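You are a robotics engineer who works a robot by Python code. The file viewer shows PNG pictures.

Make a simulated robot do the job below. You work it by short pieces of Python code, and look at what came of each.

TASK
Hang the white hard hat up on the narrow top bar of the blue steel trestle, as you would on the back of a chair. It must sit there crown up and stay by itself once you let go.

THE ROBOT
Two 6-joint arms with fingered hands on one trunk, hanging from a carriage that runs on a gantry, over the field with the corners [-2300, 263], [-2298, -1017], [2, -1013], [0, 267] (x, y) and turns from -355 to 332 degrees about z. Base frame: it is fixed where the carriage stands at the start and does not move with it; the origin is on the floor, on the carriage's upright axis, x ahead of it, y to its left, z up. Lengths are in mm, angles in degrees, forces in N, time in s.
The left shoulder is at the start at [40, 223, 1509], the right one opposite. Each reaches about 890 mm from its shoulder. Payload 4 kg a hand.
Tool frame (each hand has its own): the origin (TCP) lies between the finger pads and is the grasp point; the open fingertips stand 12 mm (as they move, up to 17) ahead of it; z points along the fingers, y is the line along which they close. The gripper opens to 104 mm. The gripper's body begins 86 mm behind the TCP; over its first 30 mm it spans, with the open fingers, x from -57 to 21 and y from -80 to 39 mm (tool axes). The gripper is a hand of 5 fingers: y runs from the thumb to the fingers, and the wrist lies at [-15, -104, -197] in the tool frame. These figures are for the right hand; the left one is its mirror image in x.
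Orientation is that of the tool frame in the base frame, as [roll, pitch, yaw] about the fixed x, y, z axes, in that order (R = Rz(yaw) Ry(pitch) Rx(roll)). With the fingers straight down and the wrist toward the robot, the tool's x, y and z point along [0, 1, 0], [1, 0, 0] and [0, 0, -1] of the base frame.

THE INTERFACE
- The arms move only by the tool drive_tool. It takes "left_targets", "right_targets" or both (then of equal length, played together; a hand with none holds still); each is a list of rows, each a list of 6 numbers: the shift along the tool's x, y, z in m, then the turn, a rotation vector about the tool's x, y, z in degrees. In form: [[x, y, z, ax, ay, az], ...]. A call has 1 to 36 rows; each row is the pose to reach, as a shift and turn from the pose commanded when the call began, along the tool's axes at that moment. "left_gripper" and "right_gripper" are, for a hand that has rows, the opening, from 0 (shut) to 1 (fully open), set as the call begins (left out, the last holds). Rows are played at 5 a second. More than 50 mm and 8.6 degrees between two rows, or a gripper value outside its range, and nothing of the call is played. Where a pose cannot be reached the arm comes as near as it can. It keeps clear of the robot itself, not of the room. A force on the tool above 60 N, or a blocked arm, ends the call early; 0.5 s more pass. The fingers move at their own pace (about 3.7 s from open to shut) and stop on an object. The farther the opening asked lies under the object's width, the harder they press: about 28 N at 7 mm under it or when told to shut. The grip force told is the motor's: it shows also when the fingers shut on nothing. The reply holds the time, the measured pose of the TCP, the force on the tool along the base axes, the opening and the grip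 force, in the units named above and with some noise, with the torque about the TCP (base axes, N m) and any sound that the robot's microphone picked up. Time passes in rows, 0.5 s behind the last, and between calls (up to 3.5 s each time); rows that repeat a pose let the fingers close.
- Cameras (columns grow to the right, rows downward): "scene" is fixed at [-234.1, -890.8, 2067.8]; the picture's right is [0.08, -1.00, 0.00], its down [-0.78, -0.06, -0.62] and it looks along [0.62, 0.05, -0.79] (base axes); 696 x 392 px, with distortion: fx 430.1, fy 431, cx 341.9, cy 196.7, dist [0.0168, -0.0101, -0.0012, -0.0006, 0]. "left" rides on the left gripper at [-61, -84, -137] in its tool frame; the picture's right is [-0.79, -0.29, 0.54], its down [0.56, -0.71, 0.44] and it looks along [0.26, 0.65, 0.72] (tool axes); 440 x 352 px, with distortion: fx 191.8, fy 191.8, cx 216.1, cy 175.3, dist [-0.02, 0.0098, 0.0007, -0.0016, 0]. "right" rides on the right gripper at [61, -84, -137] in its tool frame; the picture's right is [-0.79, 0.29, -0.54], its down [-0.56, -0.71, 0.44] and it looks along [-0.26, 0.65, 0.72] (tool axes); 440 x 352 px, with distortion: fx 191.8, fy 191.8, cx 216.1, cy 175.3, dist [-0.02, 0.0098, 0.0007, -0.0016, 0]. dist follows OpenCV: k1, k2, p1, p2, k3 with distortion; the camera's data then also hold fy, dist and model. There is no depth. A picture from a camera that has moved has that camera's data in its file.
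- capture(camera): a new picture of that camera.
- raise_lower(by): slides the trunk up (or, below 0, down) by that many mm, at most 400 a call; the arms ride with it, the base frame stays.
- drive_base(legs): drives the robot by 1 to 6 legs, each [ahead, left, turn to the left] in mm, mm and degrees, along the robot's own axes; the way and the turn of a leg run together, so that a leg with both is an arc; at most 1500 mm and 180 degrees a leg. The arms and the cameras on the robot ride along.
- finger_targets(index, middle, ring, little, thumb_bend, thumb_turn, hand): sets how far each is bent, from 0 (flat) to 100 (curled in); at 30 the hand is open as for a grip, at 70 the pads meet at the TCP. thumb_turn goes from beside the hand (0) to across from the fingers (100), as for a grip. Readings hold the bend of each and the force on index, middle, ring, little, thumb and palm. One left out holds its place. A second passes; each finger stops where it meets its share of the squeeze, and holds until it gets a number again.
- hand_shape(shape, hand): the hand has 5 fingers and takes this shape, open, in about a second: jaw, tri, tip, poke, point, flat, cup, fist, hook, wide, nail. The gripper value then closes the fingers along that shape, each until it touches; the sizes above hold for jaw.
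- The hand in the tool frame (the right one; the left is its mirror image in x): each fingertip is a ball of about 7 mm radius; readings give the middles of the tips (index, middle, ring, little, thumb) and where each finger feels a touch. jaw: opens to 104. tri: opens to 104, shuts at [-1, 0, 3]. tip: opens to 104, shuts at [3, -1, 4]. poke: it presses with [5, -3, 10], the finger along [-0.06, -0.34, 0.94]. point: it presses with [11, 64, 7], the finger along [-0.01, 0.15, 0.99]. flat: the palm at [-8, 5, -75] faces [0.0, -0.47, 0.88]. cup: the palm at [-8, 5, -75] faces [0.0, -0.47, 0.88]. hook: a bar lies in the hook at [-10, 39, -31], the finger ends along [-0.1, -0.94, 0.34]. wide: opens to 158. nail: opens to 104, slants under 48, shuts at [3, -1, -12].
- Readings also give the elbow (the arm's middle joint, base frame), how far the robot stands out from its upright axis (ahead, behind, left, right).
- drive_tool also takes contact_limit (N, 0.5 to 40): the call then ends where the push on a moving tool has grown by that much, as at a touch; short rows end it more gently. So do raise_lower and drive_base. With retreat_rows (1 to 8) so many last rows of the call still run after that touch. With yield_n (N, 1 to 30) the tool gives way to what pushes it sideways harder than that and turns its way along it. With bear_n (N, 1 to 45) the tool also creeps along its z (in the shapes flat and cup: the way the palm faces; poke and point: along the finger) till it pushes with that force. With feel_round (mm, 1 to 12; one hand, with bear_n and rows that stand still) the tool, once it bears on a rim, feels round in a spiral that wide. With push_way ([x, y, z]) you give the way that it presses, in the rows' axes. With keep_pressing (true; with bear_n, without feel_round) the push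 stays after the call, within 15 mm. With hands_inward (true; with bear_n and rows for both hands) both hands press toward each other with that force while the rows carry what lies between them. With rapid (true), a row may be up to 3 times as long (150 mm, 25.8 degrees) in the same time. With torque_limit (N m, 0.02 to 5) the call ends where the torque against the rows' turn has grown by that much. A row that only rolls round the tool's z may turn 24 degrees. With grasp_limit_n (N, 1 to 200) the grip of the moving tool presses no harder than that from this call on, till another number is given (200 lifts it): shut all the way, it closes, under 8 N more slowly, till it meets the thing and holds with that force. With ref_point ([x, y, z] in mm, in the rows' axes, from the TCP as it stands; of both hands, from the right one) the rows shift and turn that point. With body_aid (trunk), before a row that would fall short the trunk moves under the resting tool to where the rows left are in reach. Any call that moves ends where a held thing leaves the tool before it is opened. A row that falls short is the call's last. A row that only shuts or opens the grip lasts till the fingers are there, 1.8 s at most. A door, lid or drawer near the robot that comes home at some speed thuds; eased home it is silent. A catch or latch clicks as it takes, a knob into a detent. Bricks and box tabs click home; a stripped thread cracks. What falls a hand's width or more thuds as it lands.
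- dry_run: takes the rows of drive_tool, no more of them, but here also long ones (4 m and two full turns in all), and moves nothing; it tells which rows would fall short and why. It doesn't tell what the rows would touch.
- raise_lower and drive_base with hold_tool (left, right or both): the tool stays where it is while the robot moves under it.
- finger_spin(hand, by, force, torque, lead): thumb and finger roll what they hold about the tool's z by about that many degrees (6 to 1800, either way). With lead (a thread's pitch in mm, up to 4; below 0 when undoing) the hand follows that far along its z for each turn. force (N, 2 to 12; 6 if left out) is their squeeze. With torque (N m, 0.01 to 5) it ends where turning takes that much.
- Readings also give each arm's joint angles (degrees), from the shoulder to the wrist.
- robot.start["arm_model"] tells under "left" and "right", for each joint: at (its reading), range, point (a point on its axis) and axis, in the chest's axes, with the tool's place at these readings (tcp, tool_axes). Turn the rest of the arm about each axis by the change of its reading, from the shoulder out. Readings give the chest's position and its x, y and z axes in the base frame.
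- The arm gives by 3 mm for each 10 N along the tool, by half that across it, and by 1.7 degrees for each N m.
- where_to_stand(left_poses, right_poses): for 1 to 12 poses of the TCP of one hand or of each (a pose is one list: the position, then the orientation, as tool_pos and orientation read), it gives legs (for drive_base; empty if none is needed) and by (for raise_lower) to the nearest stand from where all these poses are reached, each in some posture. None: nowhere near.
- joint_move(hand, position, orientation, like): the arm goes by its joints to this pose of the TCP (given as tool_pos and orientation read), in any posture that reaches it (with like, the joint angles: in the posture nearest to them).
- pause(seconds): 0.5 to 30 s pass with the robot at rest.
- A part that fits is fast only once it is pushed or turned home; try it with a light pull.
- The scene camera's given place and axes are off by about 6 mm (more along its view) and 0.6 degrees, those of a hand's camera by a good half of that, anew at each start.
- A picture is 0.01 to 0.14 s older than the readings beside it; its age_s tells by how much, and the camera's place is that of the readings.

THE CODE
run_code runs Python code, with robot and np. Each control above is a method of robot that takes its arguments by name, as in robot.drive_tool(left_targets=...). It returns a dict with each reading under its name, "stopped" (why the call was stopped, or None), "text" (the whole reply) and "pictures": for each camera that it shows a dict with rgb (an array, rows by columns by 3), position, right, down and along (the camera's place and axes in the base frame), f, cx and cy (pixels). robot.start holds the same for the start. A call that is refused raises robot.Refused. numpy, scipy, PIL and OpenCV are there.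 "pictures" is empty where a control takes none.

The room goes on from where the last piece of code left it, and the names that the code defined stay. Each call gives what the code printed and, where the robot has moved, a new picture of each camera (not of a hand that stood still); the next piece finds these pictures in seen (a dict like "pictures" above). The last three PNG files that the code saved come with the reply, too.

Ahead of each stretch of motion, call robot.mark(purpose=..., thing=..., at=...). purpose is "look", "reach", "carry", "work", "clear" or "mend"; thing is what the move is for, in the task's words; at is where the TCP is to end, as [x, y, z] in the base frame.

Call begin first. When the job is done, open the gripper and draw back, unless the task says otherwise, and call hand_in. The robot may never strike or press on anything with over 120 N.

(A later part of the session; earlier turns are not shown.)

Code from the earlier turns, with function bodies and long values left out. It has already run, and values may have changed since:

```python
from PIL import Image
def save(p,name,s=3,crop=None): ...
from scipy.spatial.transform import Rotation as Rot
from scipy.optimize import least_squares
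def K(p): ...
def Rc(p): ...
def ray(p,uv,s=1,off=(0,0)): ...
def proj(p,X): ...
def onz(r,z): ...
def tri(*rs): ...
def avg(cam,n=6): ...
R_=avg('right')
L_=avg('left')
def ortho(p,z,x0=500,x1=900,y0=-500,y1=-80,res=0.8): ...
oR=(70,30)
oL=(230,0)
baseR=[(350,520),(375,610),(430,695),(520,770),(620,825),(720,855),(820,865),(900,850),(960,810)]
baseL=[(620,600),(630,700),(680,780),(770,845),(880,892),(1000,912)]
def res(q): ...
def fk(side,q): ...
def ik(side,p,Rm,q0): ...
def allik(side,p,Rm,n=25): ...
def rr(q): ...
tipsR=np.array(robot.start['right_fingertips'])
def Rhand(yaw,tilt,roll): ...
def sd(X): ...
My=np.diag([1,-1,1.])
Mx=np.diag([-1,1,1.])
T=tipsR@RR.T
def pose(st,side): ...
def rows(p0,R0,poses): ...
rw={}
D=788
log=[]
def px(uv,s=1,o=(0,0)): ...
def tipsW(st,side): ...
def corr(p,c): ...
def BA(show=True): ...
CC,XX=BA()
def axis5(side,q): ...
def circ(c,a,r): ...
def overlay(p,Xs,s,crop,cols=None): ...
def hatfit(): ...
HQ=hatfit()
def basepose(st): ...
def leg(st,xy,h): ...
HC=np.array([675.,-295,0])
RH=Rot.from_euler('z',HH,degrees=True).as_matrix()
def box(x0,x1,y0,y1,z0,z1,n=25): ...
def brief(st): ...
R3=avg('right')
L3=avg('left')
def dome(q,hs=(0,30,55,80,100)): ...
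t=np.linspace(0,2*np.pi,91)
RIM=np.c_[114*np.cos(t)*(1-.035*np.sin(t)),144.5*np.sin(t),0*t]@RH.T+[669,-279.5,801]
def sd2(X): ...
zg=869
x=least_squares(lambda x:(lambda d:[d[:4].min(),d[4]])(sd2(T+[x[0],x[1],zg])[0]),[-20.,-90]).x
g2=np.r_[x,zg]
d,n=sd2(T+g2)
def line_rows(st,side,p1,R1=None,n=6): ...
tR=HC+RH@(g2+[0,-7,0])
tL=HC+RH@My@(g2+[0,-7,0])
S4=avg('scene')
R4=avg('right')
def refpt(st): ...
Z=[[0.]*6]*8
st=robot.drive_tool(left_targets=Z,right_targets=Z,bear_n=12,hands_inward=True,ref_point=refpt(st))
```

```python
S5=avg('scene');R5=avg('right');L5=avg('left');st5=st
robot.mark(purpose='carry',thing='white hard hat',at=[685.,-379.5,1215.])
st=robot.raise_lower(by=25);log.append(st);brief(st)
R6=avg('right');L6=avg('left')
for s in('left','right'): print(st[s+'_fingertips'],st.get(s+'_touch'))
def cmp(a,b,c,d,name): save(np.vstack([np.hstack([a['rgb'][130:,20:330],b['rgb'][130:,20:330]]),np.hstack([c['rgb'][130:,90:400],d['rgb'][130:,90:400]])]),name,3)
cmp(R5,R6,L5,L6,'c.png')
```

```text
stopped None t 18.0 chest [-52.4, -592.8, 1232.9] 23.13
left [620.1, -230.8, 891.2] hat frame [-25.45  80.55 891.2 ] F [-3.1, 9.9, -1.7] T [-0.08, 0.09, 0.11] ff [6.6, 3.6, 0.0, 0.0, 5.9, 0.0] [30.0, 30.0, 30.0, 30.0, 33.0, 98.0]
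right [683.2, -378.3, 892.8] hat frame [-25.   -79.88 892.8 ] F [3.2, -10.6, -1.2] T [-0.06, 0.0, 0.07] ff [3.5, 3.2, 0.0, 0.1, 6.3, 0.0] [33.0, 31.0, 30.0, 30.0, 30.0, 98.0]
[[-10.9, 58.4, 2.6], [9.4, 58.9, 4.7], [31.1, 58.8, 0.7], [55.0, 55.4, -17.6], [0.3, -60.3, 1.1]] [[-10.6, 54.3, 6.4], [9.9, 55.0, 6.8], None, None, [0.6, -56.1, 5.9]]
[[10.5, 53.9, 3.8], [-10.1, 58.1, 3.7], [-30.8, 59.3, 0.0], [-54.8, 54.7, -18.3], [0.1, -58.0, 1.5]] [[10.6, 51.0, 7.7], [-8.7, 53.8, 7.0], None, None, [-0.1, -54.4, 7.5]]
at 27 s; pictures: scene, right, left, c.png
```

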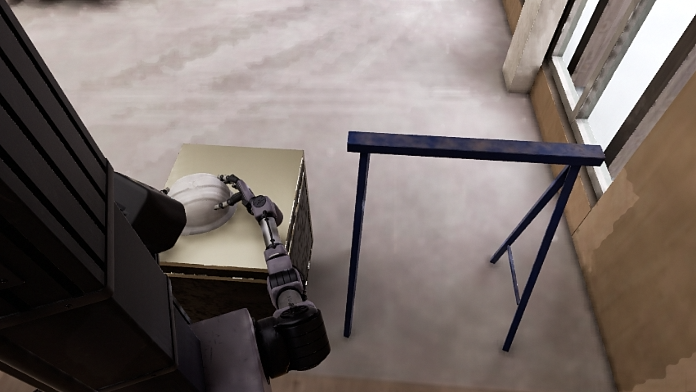

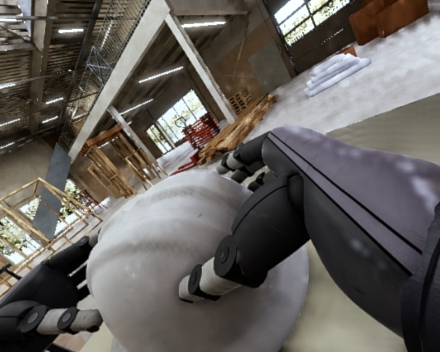

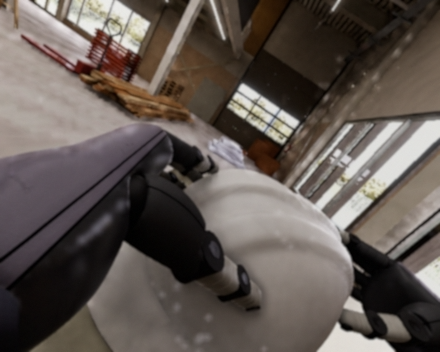

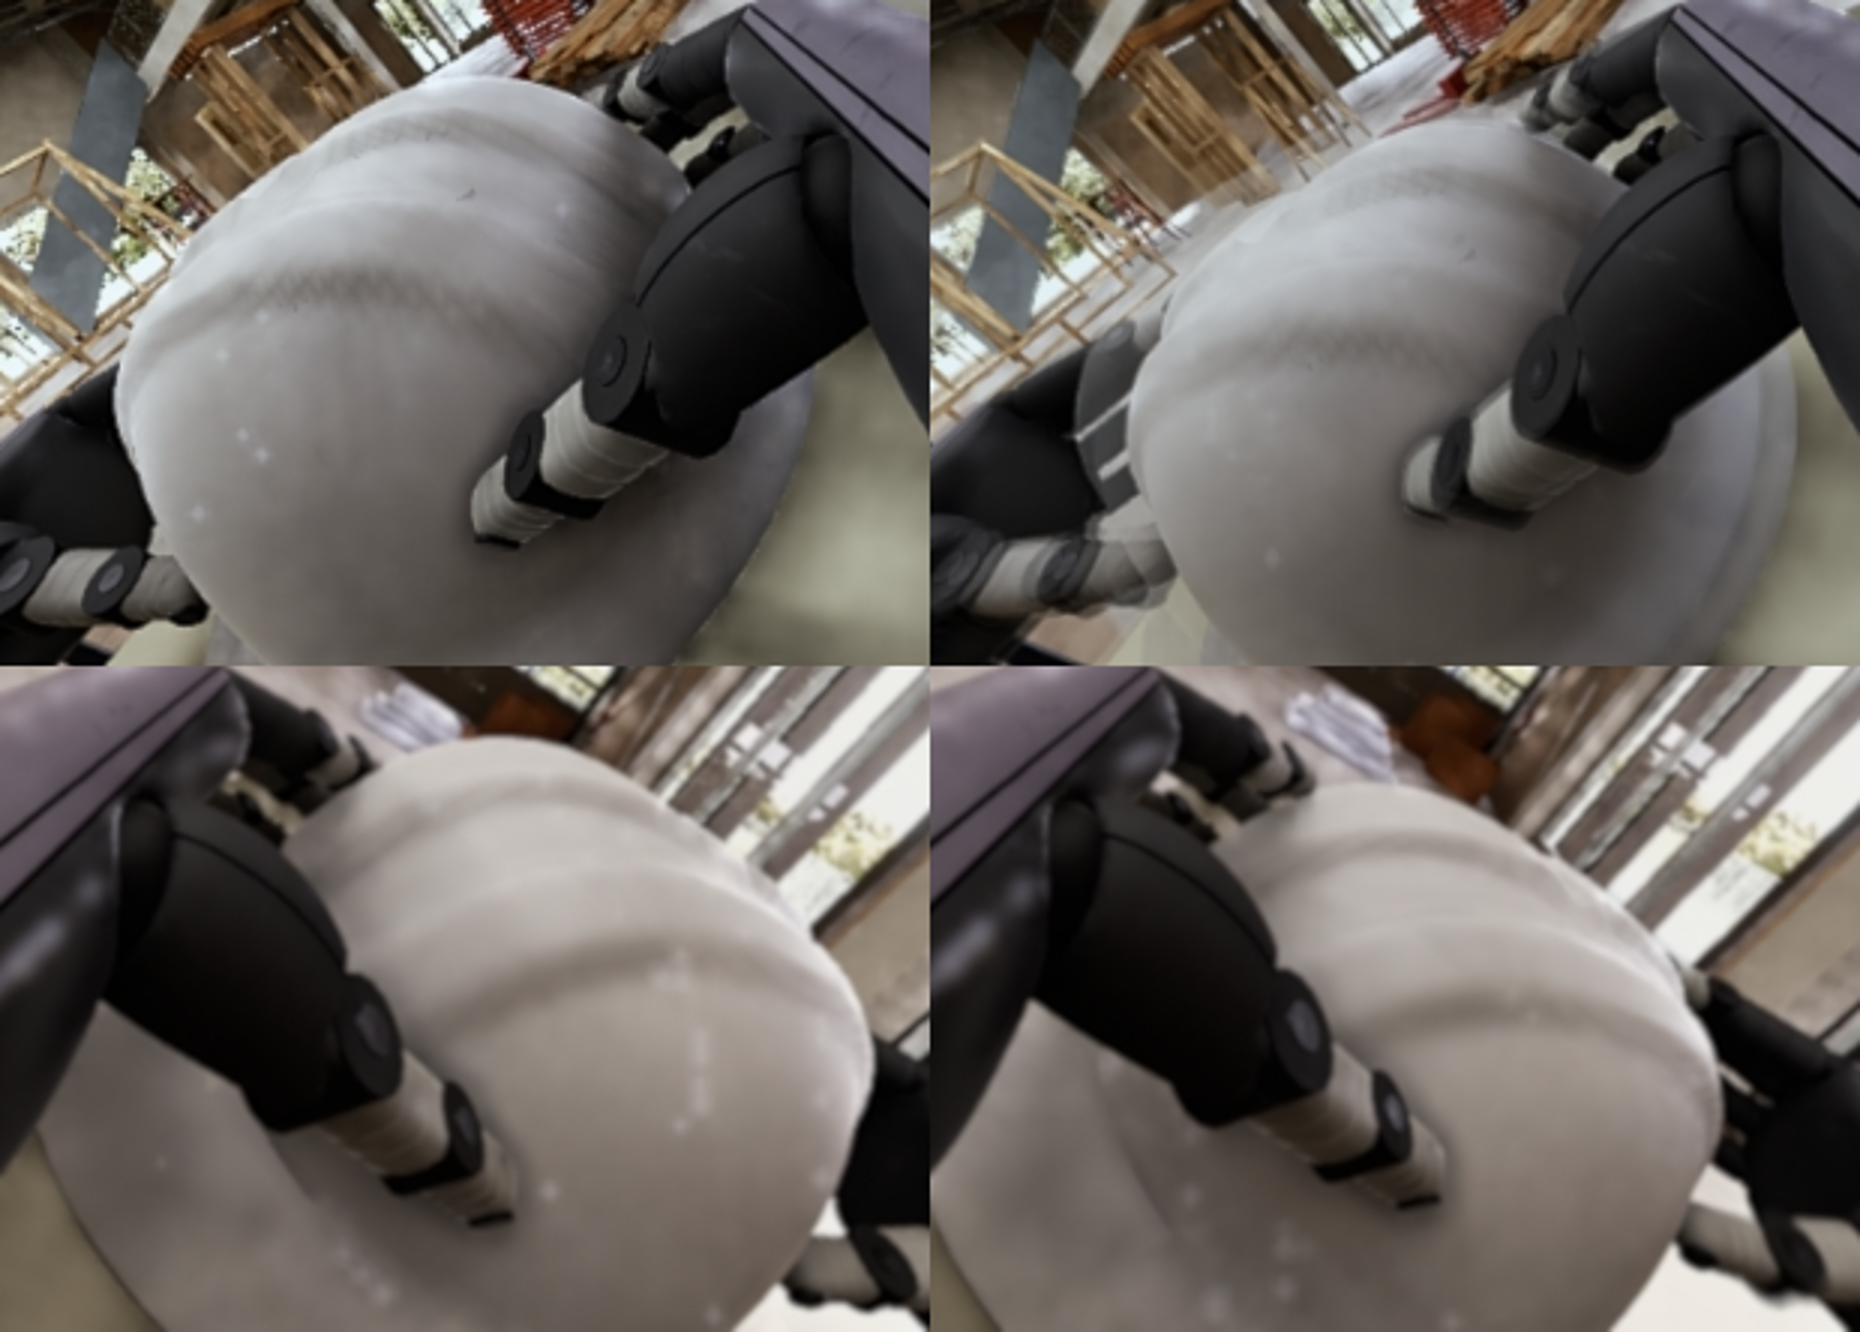

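```python
r=robot.capture(camera='right');print(r['text'])
st=robot.pause(seconds=0.5);print(st['text']);brief(st)
R7=seen['right'];L7=seen['left'];S7=seen['scene']
Image.fromarray(overlay(corr(R7,CC['right']),[RIM]+dome(HQ,(0,55,100)),3,(0,0,440,352))).save('r.png')
Image.fromarray(overlay(corr(L7,CC['left']),[RIM]+dome(HQ,(0,55,100)),3,(0,0,440,352))).save('l.png')
Image.fromarray(np.vstack([overlay(corr(p,CC['scene']),[RIM],8,(150,160,290,245)) for p in (S4,S7)])).save('s.png')
```

```text
taken
clock: 30.1
left_tool_pos: [622.7, -234.3, 894.1]
left_orientation: [141.8, 70.9, 95.8]
left_force: [-0.3, 1.9, 0.5]
left_mean force: [0.03, 2.03, 0.71]
left_ft_torque: [0.04, -0.03, 0.11]
left_finger_gap: 102.8
left_finger_force: 0.1
left_shape: jaw
left_bend: [31.0, 30.0, 30.0, 30.0, 30.0, 98.0]
left_finger forces: [0.1, 1.9, 0.1, 0.0, 0.0, 0.1]
left_fingertips: [[-11.2, 57.1, 3.1], [9.4, 58.9, 4.7], [31.1, 58.8, 0.7], [55.0, 55.4, -17.6], [-0.1, -58.1, 2.4]]
left_touch: [-, [10.9, 55.4, 8.3], -, -, -]
left_joint angles: [39.2, -2.9, 0.0, 53.5, 73.6, -30.6, -4.9]
left_elbow: [126.0, -293.1, 986.5]
right_tool_pos: [681.6, -374.2, 894.1]
right_orientation: [143.2, -71.0, 129.8]
right_force: [1.0, -2.1, 2.0]
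right_mean force: [0.54, -3.1, 1.81]
right_ft_torque: [-0.03, 0.06, 0.03]
right_finger_gap: 93.2
right_finger_force: 0.0
right_shape: jaw
right_bend: [31.0, 30.0, 30.0, 30.0, 37.0, 98.0]
right_finger forces: [0.0, 1.7, 0.1, 0.0, 2.4, 0.0]
right_fingertips: [[11.1, 56.9, 3.3], [-10.0, 59.2, 4.3], [-30.8, 59.3, 0.0], [-54.8, 54.7, -18.3], [-0.1, -56.0, 1.8]]
right_touch: [-, [-10.8, 55.2, 8.4], -, -, [-1.8, -53.2, 7.2]]
right_joint angles: [39.5, 0.0, 0.0, 53.2, 76.0, -33.0, -5.0]
right_elbow: [294.0, -683.3, 986.6]
trunk travel left (down, up): [-406.0, 394.0]
robot x, y, heading: [-50.7, -593.3, 23.1]
stands out: [830.0, 94.0, 281.0, 294.0]
chest position: [-53.1, -592.4, 1233.9]
chest axes: [[0.9196, 0.3928, 0.0002], [-0.3928, 0.9196, -0.0002], [-0.0002, 0.0001, 1.0]]
stopped None t 30.1 chest [-53.1, -592.4, 1233.9] 23.13
left [622.7, -234.3, 894.1] hat frame [-24.43  76.31 894.1 ] F [-0.3, 1.9, 0.5] T [0.04, -0.03, 0.11] ff [0.1, 1.9, 0.1, 0.0, 0.0, 0.1] [31.0, 30.0, 30.0, 30.0, 30.0, 98.0]
right [681.6, -374.2, 894.1] hat frame [-24.87 -75.48 894.1 ] F [1.0, -2.1, 2.0] T [-0.03, 0.06, 0.03] ff [0.0, 1.7, 0.1, 0.0, 2.4, 0.0] [31.0, 30.0, 30.0, 30.0, 37.0, 98.0]
at 31 s; pictures: scene, r.png, l.png, s.png
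```

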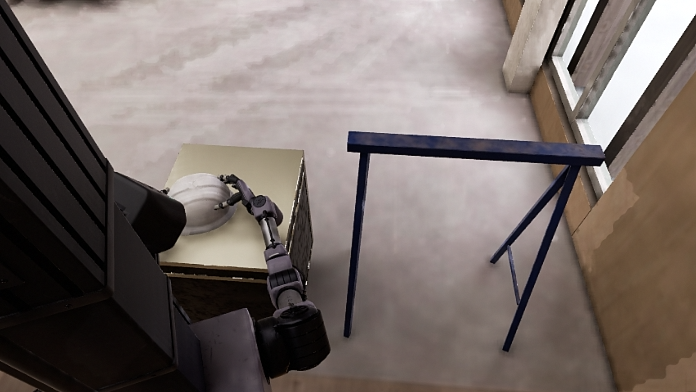

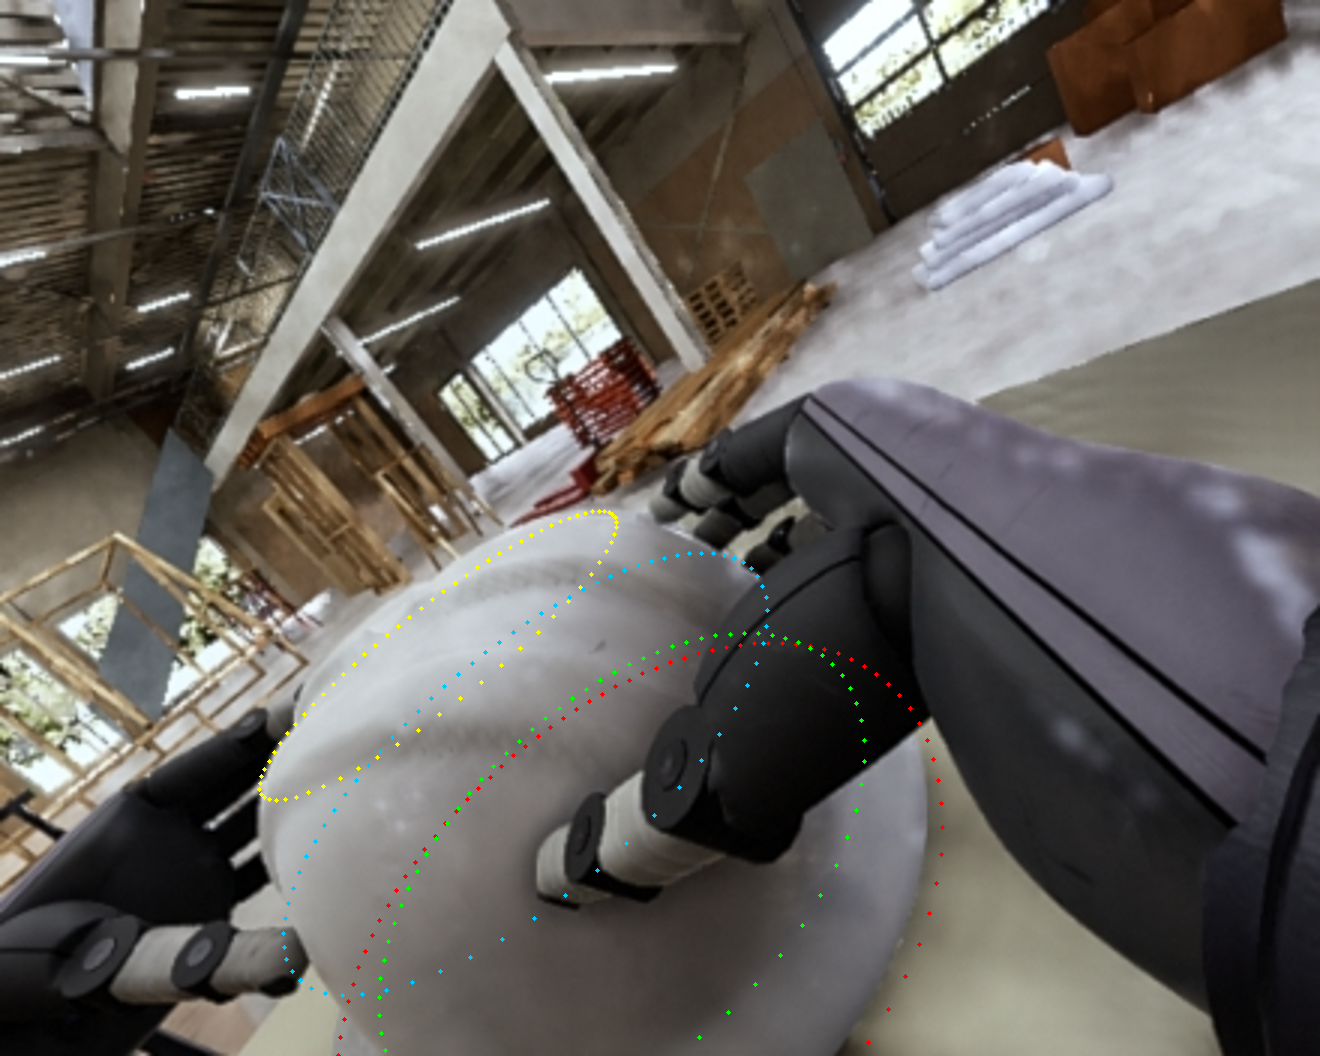

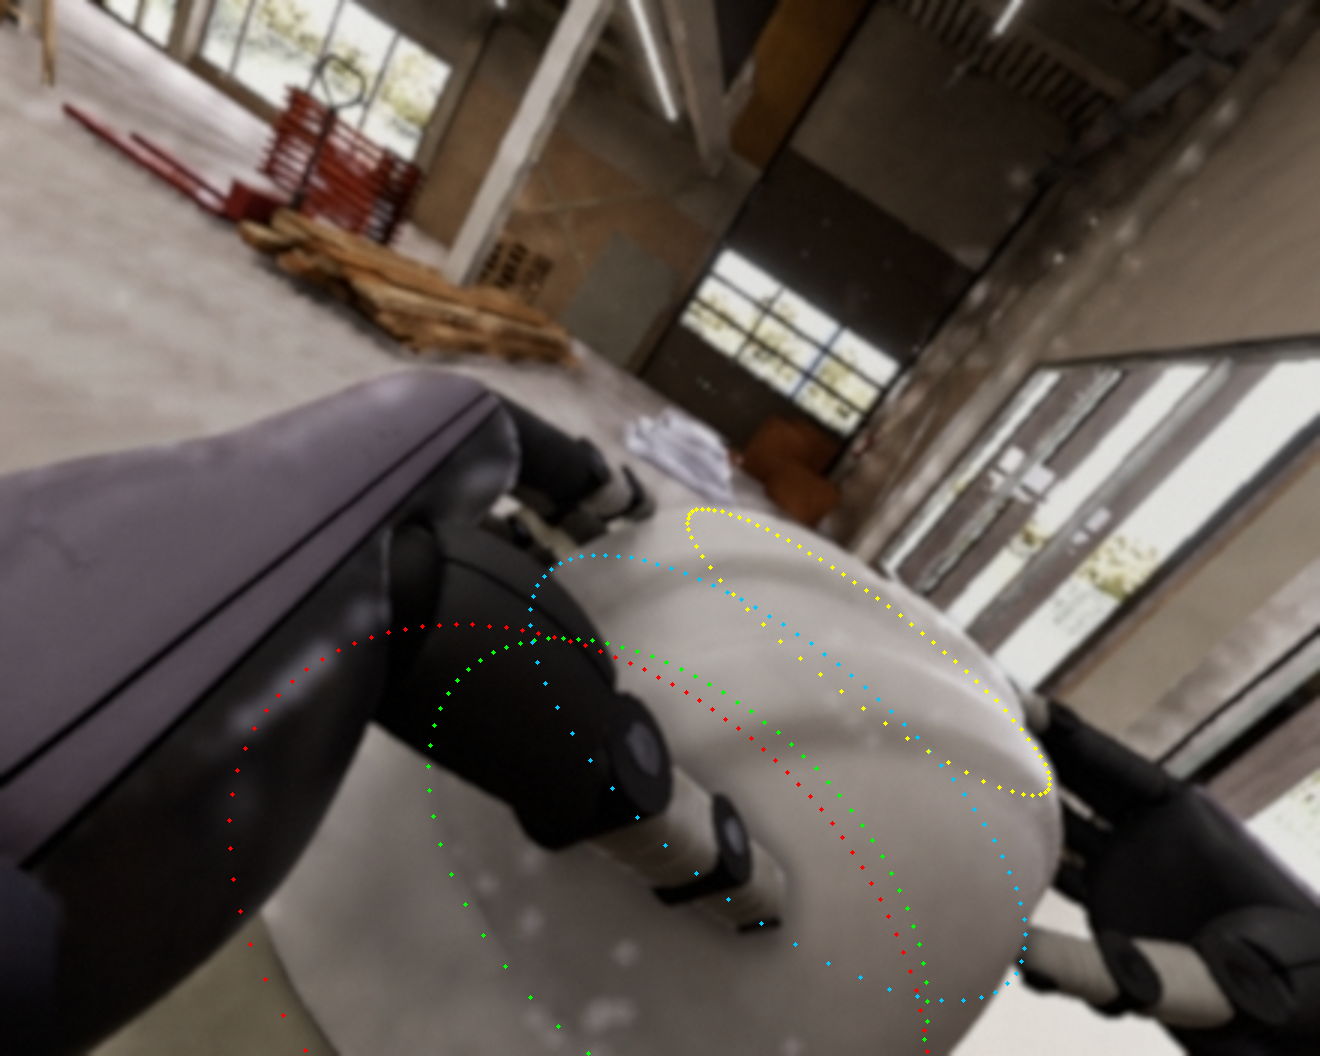

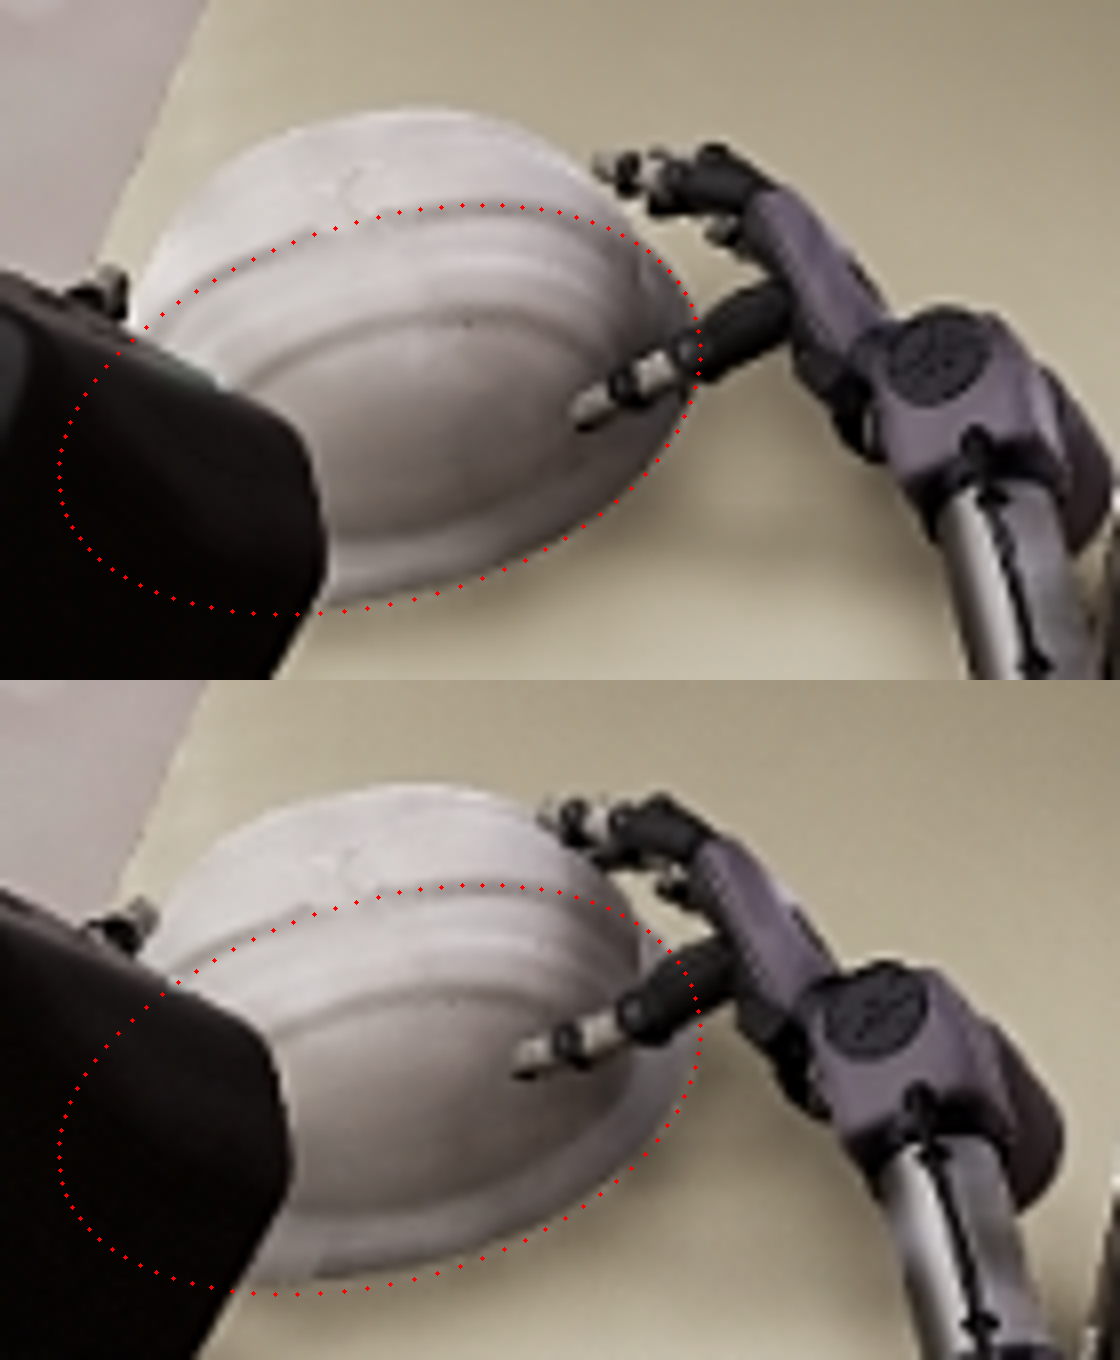

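```python
def shift_rows(st,side,d,n=3,still=0):
    p0,R0=pose(st,side);return rows(p0,R0,[(p0+np.array(d)*k,R0) for k in list(np.linspace(0,1,n+1)[1:])+[1]*still])
def forces(st):
    print('t',st['clock'],st['stopped'])
    for s in('left','right'):
        F=np.array(st.get(s+'_mean force',st[s+'_force']))
        print(s,'tcp',RH.T@(pose(st,s)[0]-HC),'F',RH.T@F,'ff',st[s+'_finger forces'],st[s+'_bend'])
        print('   tips',np.array(st[s+'_fingertips'])[[0,1,2,4]].tolist(),'touch',st.get(s+'_touch'))
robot.mark(purpose='mend',thing='white hard hat',at=[690.,-392.,846.])
st=robot.drive_tool(left_targets=shift_rows(st,'left',[0,0,-8],3,3),right_targets=shift_rows(st,'right',[0,0,-8],3,3));log.append(st);forces(st)
st=robot.pause(seconds=1.5);forces(st)
```

```text
t 33.4 None
left tcp [-23.36  76.51 888.6 ] F [1.88 2.69 2.56] ff [0.0, 4.3, 0.0, 0.0, 0.2, 0.0] [31.0, 29.0, 30.0, 30.0, 30.0, 98.0]
   tips [[-11.2, 57.1, 3.1], [10.0, 59.8, 4.1], [31.1, 58.8, 0.7], [-0.1, -58.1, 2.4]] touch [None, [10.8, 55.7, 6.5], None, None, None]
right tcp [-22.64 -78.17 886.3 ] F [-3.44 -4.92  7.88] ff [0.0, 3.8, 0.0, 0.1, 6.6, 0.0] [31.0, 29.0, 30.0, 30.0, 38.0, 99.0]
   tips [[11.1, 56.9, 3.3], [-10.4, 60.4, 4.2], [-30.8, 59.3, 0.0], [-1.6, -58.0, 0.7]] touch [None, [-9.2, 56.1, 6.7], None, None, [-2.1, -55.3, 6.2]]
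t 35.3 None
left tcp [-21.71  77.33 888.  ] F [2.71 3.54 1.91] ff [0.1, 5.0, 0.0, 0.0, 0.7, 0.0] [31.0, 30.0, 30.0, 30.0, 29.0, 98.0]
   tips [[-11.2, 57.1, 3.1], [10.4, 58.6, 4.6], [31.1, 58.8, 0.7], [0.3, -59.8, 1.2]] touch [None, [10.4, 55.6, 6.1], None, None, [1.7, -54.8, 5.9]]
right tcp [-23.04 -77.56 886.4 ] F [-1.26 -5.42  4.22] ff [0.0, 4.1, 0.0, 0.1, 4.1, 0.1] [31.0, 30.0, 30.0, 30.0, 38.0, 98.0]
   tips [[11.1, 56.9, 3.3], [-9.6, 59.2, 4.4], [-30.8, 59.3, 0.0], [0.0, -59.0, 1.0]] touch [None, [-10.4, 55.1, 6.6], None, None, [-1.1, -55.2, 5.3]]
at 36 s; pictures: scene, right, left
```

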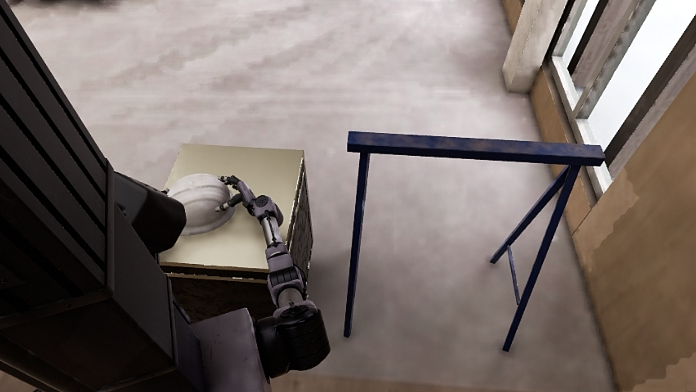

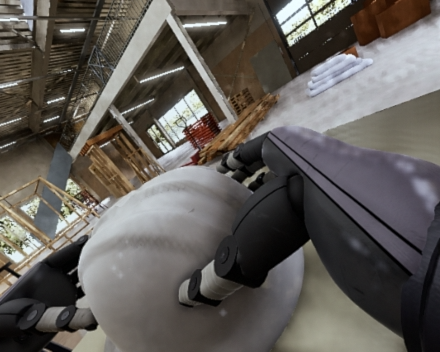

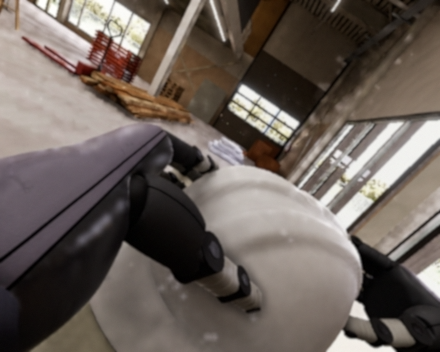

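```python
S8,R8,L8=seen['scene'],seen['right'],seen['left']
def enh(p,lo=60,hi=200):
    q=dict(p);q['rgb']=np.clip((p['rgb'].astype(float)-lo)*255/(hi-lo),0,255).astype(np.uint8);return q
Lc0=corr(L_,CC['left']);Rc0=corr(R_,CC['right'])
def dens(P,k=4):
    P=np.array(P,float);t=np.linspace(0,len(P)-1,(len(P)-1)*k+1);return np.c_[np.interp(t,range(len(P)),P[:,0]),np.interp(t,range(len(P)),P[:,1])]
cur=[np.vstack([onz(ray(Lc0,dens(baseL,2),5,oL),z),onz(ray(Rc0,dens(baseR,2),7,oR),z)]) for z in (812,822,832)]
Image.fromarray(np.hstack([overlay(enh(corr(L3,CC['left']),90,220),cur,5,(160,180,320,352)),overlay(enh(corr(L3,CC['left']),90,220),[],5,(160,180,320,352))])).save('l.png')
Image.fromarray(np.hstack([overlay(enh(corr(R4,CC['right']),30,150),cur,4,(70,180,290,352)),overlay(enh(corr(R4,CC['right']),30,150),[],4,(70,180,290,352))])).save('r.png')
nT=np.array([0,-.47,.88]);nT/=np.linalg.norm(nT);fT=np.array([0,nT[2],-nT[1]]);palm=np.array([-8,5,-75.])
def Rpalm(conv,tilt,pitch):
    # right hand: palm faces +v, fingers along +u; conv: fingers swing outward, tilt: top leans in, pitch: fingers down
    B=np.array([[0,0,1],[1,0,0],[0,1,0]],float).T@np.array([[1,0,0],fT,nT])
    return Rot.from_euler('z',-conv,degrees=True).as_matrix()@Rot.from_euler('x',-tilt,degrees=True).as_matrix()@Rot.from_euler('y',pitch,degrees=True).as_matrix()@B
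for conv,tilt,pitch in[(14,4,0),(8,4,0),(14,4,-4),(14,4,6)]:
    Rm=Rpalm(conv,tilt,pitch);p=np.array([-5,-110,881])-Rm@palm
    print(conv,tilt,pitch,'tcp',p,'wrist',p+Rm@[-15,-104,-197],'cam',p+Rm@[61,-84,-137])
    for zt in (1120,1180,1234): print('  ',zt,ik('right',p+[D,0,-zt],Rm,st['right_joint angles']))
```

```text
14 4 0 tcp [ 41.67 -50.63 884.2 ] wrist [-167.75 -127.77  877.94] cam [-111.43  -91.62  950.72]
   1120 (array([ 47.89, -14.88,   0.  ,  40.21,  -3.61,  -0.73,  80.06]), np.float64(1.9952224743371278))
   1180 (array([49.21, -8.75,  0.  , 38.53, 87.62, -4.  , -7.1 ]), np.float64(4.416715741089127e-12))
   1234 (array([ 49.29,  -5.89,   0.  ,  31.77, 114.15,  -6.6 , -32.79]), np.float64(20.887845456669133))
8 4 0 tcp [ 35.21 -46.07 884.2 ] wrist [-165.01 -144.68  877.94] cam [-112.77 -102.85  950.72]
   1120 (array([ 46.42, -12.5 ,   0.  ,  50.5 ,  35.5 , -12.76,  42.66]), np.float64(5.978052716621172e-13))
   1180 (array([ 49.47,  -7.32,   0.  ,  38.3 ,  86.63, -11.09,  -5.38]), np.float64(2.6665886689408196e-13))
   1234 (array([ 52.19,  -4.04,   0.  ,  24.58, 121.51, -14.82, -39.97]), np.float64(18.324036359719095))
14 4 -4 tcp [ 41.09 -50.33 886.33] wrist [-167.1  -128.7   867.27] cam [-115.97  -91.04  943.06]
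   1120 (array([ 47.15, -14.28,   0.  ,  45.49,  26.83,  -1.92,  48.23]), np.float64(5.809866723836684e-13))
   1180 (array([ 55.72,  -3.32,   0.  ,  17.86, 153.84, -19.33, -72.22]), np.float64(3.653279822011201))
   1234 (array([ 52.61,  -3.11,   0.  ,  18.37, 152.36, -18.5 , -71.72]), np.float64(26.295768788992074))
14 4 6 tcp [ 42.26 -51.01 880.93] wrist [-167.38 -126.7   894.  ] cam [-103.67  -92.77  961.58]
   1120 (array([ 47.91, -15.17,   0.  ,  40.04, -18.9 ,  -6.16,  97.74]), np.float64(8.807214930763882e-13))
   1180 (array([ 51.92, -13.8 ,   0.  ,  27.78,  16.  ,   2.87,  64.55]), np.float64(2.4256234509396606))
   1234 (array([ 52.03,  -7.68,   0.  ,  28.01,  97.47,  -3.43, -14.17]), np.float64(11.39438822753142))
at 36 s; pictures: l.png, r.png
```

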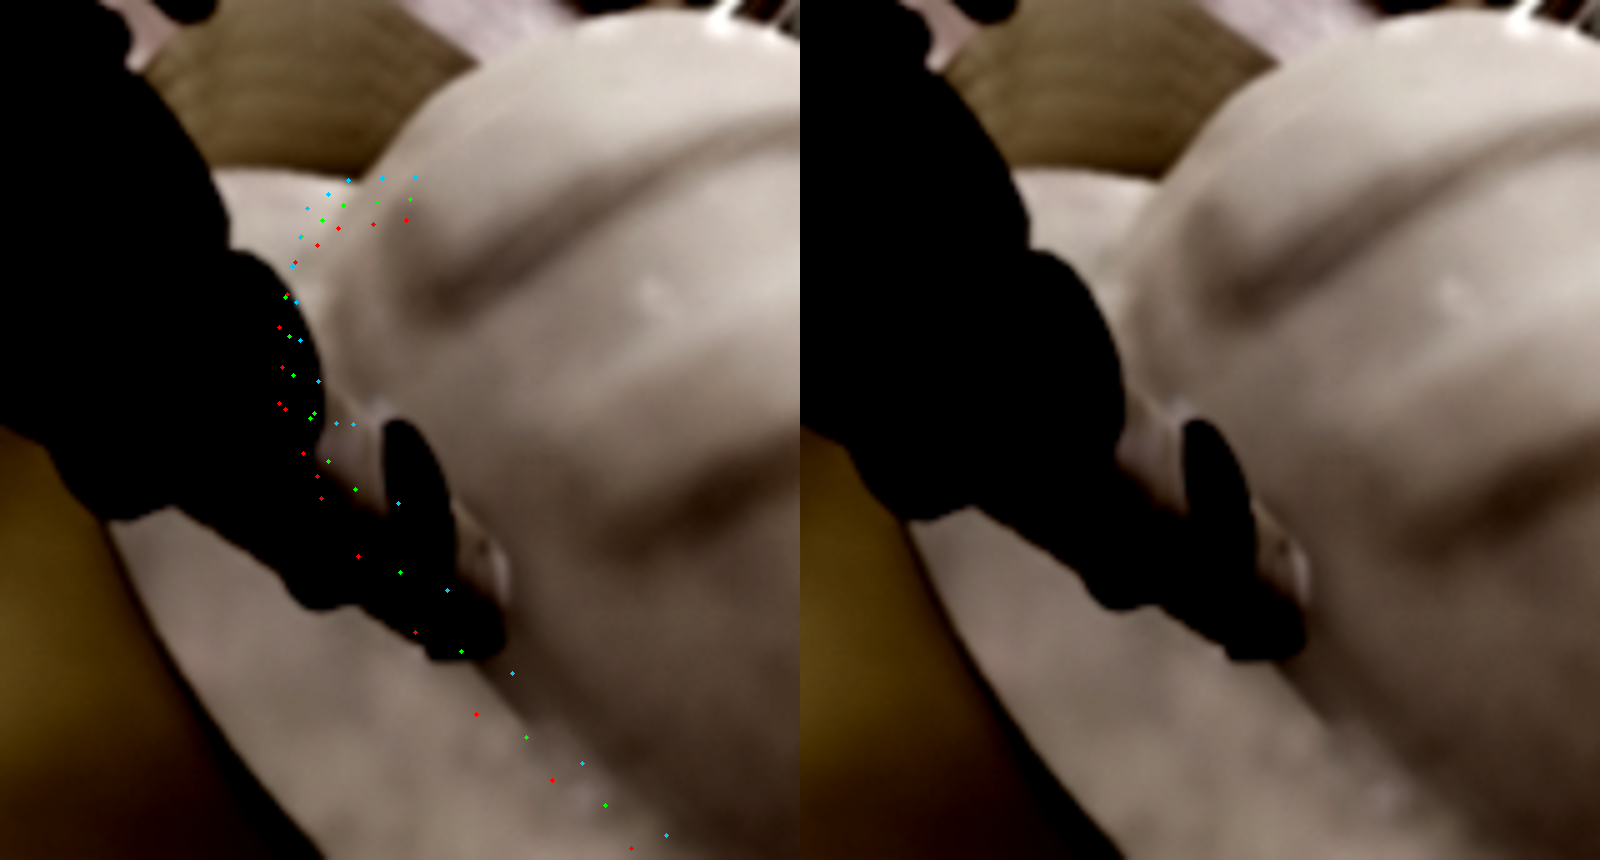

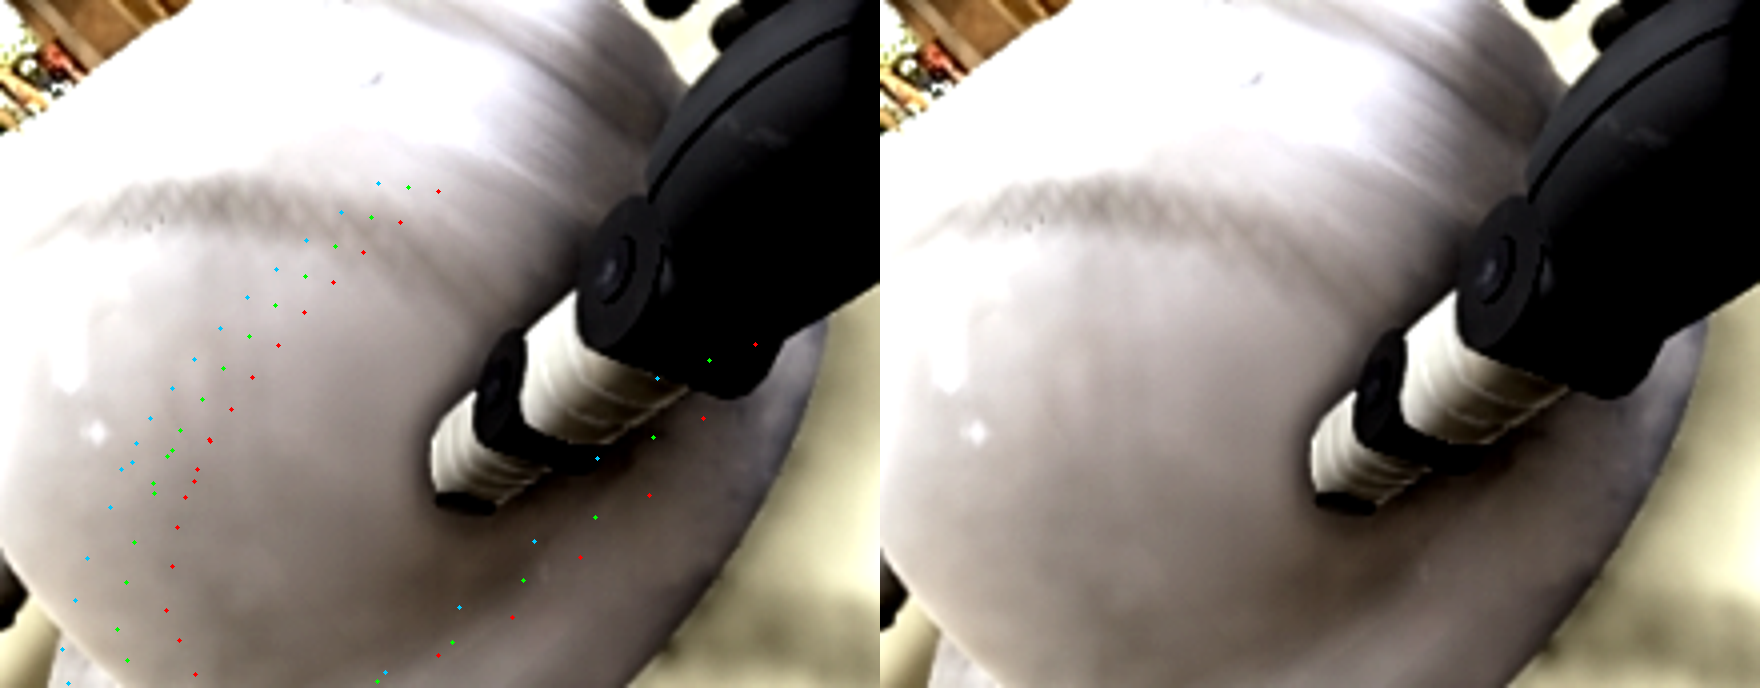

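```python
caps=[robot.capture(camera='right') for i in range(5)]
print([list(c.keys()) for c in caps][:1],[c.get('clock') for c in caps])
ims=[c['pictures']['right']['rgb'].astype(float) for c in caps]
print([c['pictures']['right']['position'] for c in caps])
d=[np.clip(128+4*(a-b),0,255).astype(np.uint8)[130:,20:330] for a,b in zip(ims,[R8['rgb'].astype(float)]+ims[:-1])]
save(np.vstack([np.hstack(d[:2]),np.hstack(d[2:4])]),'d.png',3)
```

```text
[['stopped', 'text', 'taken', 'pictures']] [None, None, None, None, None]
[array([ 591.1, -499. ,  962.4]), array([ 591.2, -499.1,  962.6]), array([ 591.3, -499.1,  962.7]), array([ 592.1, -498.2,  961.6]), array([ 592. , -498.3,  961.7])]
at 41 s; pictures: d.png
```

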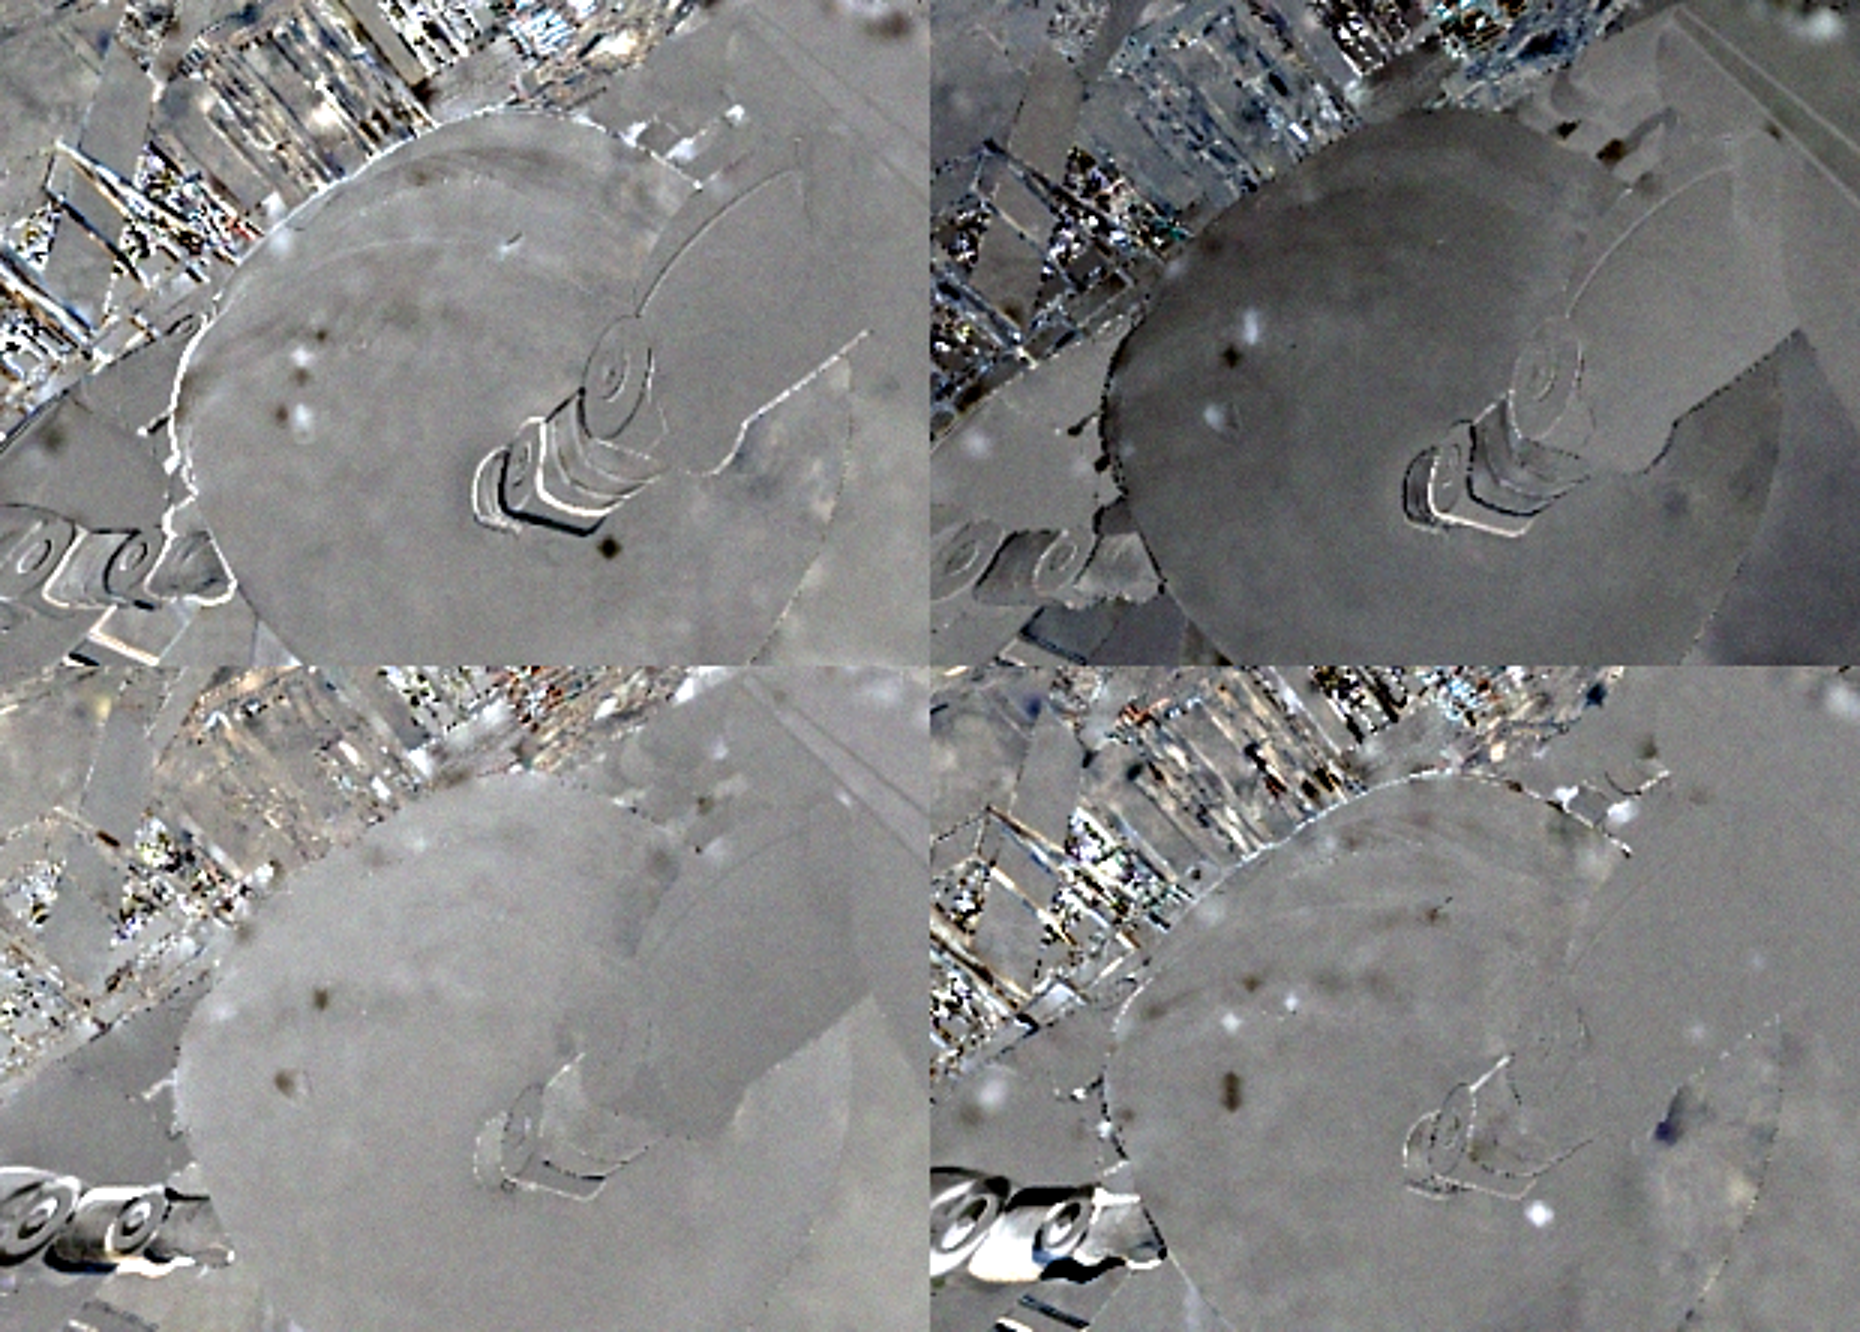

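```python
RP=Rpalm(11,4,1);RPL=My@RP@Mx
gP=np.array([-3,-111,886])-RP@palm
DZ=52
def hatpose(st,side):
    p,Rm=pose(st,side);p=RH.T@(p-HC);Rm=RH.T@Rm
    return (p,Rm) if side=='right' else (My@p,My@Rm@Mx)
def toworld(side,p,Rm): return (HC+RH@p,RH@Rm) if side=='right' else (HC+RH@My@p,RH@My@Rm@Mx)
N=9;tt=np.linspace(0,1,N+1)[1:];ss=.5*tt+.5*tt*tt*(3-2*tt)
for side in('left','right'):
    p0,R0=hatpose(st,side);p2=gP+[0,-95,DZ];p1=p0+[-8,-70,15];rv=Rot.from_matrix(R0.T@RP).as_rotvec()
    path=[((1-s)**2*p0+2*s*(1-s)*p1+s*s*p2,R0@Rot.from_rotvec(rv*s).as_matrix()) for s in ss]
    print(side,[round(float(sd2(tipsR@b.T+a)[0].min())) for a,b in path])
    W=[toworld(side,a,b) for a,b in path];rw[side]=rows(*pose(st,side),W)
    Rb=np.array(st['chest axes']).T
    print(ik(side,Rb.T@(W[-1][0]-st['chest position']),Rb.T@W[-1][1],st[side+'_joint angles']))
    w=toworld(side,gP+[0,0,DZ],RP);print(ik(side,Rb.T@(w[0]-st['chest position']),Rb.T@w[1],[49,-8,0,38,87,-9,-7]))
dr=robot.dry_run(left_targets=rw['left'],right_targets=rw['right'])['text'];print(dr)
if dr.startswith('every row'):
    robot.mark(purpose='mend',thing='white hard hat',at=list(map(float,W[-1][0])))
    st=robot.drive_tool(left_targets=rw['left'],right_targets=rw['right']);brief(st)
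    st=robot.hand_shape(shape='cup',hand='right');st=robot.hand_shape(shape='cup',hand='left');log.append(st);print(st['text'])
```

```text
left [-1, 5, 11, 15, 18, 20, 22, 25, 27]
(array([ 45.61,  -2.62,   0.  ,  46.7 ,  66.01, -13.1 ,  18.91]), np.float64(2.209376249337982e-13))
(array([ 48.54, -11.35,   0.  ,  40.06,  63.7 ,  -5.56,  15.45]), np.float64(2.2402565125537976e-13))
right [1, 7, 12, 16, 19, 20, 22, 25, 27]
(array([ 45.31,  -0.16,   0.  ,  47.34,  68.7 , -14.52,  17.99]), np.float64(1.2846359331033928e-11))
(array([47.14, -9.61,  0.  , 42.71, 59.91, -7.19, 20.23]), np.float64(1.6535511894923958e-12))
every row is in reach
left fingertips at the last pose, as now bent (base frame): [[685.0, -101.0, 950.0], [685.0, -99.0, 929.0], [681.0, -96.0, 908.0], [661.0, -90.0, 885.0], [629.0, -202.0, 937.0]]
right fingertips at the last pose, as now bent (base frame): [[823.0, -423.0, 951.0], [824.0, -424.0, 930.0], [823.0, -429.0, 909.0], [814.0, -447.0, 886.0], [710.0, -393.0, 938.0]]
stopped None t 45.2 chest [-52.3, -592.8, 1232.8] 23.13
left [653.4, -150.3, 938.9] hat frame [ 36.66 141.64 938.9 ] F [0.5, -0.6, -0.4] T [0.01, 0.05, -0.02] ff [0.1, 0.0, 0.0, 0.0, 0.0, 0.1] [31.0, 30.0, 30.0, 30.0, 30.0, 98.0]
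right [766.9, -410.7, 939.6] hat frame [  39.39 -142.41  939.6 ] F [0.2, -0.6, 0.3] T [0.01, 0.01, -0.01] ff [0.0, 0.0, 0.0, 0.1, 0.0, 0.1] [31.0, 30.0, 30.0, 30.0, 30.0, 98.0]
clock: 47.0
left_tool_pos: [653.1, -150.4, 937.4]
left_orientation: [167.2, 85.8, 139.1]
left_force: [-0.4, -0.1, -0.2]
left_ft_torque: [-0.02, 0.0, -0.02]
left_finger_gap: 58.7
left_finger_force: 0.1
left_shape: cup
left_bend: [0.0, 0.0, 0.0, 1.0, 34.0, 27.0]
left_finger forces: [0.0, 0.0, 0.0, 0.1, 0.0, 0.1]
left_fingertips: [[-14.7, 97.5, -25.0], [11.0, 104.3, -17.1], [34.4, 97.9, -24.4], [58.4, 72.6, -33.4], [-55.9, 36.8, -32.7]]
left_joint angles: [45.3, -2.7, 0.0, 46.7, 66.8, -13.3, 17.9]
left_elbow: [149.2, -283.7, 1012.4]
right_tool_pos: [766.9, -410.6, 939.6]
right_orientation: [169.1, -86.1, 84.8]
right_force: [1.4, 1.0, 0.0]
right_ft_torque: [-0.03, 0.0, 0.0]
right_finger_gap: 58.8
right_finger_force: 0.0
right_shape: cup
right_bend: [0.0, 0.0, 0.0, 0.0, 34.0, 25.0]
right_finger forces: [0.0, 0.0, 0.1, 0.1, 0.1, 0.1]
right_fingertips: [[17.0, 98.9, -28.3], [-10.6, 109.9, -23.4], [-36.0, 101.1, -28.5], [-60.6, 77.1, -38.7], [53.7, 40.4, -35.1]]
right_joint angles: [45.6, 0.0, 0.0, 46.5, 71.3, -14.5, 15.8]
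right_elbow: [319.5, -676.8, 1014.5]
trunk travel left (down, up): [-406.0, 394.0]
robot x, y, heading: [-50.7, -593.3, 23.1]
stands out: [902.0, 94.0, 281.0, 295.0]
chest position: [-52.3, -592.8, 1232.8]
chest axes: [[0.9196, 0.3928, 0.0], [-0.3928, 0.9196, 0.0], [0.0, 0.0, 1.0]]
at 47 s; pictures: scene, right, left
```

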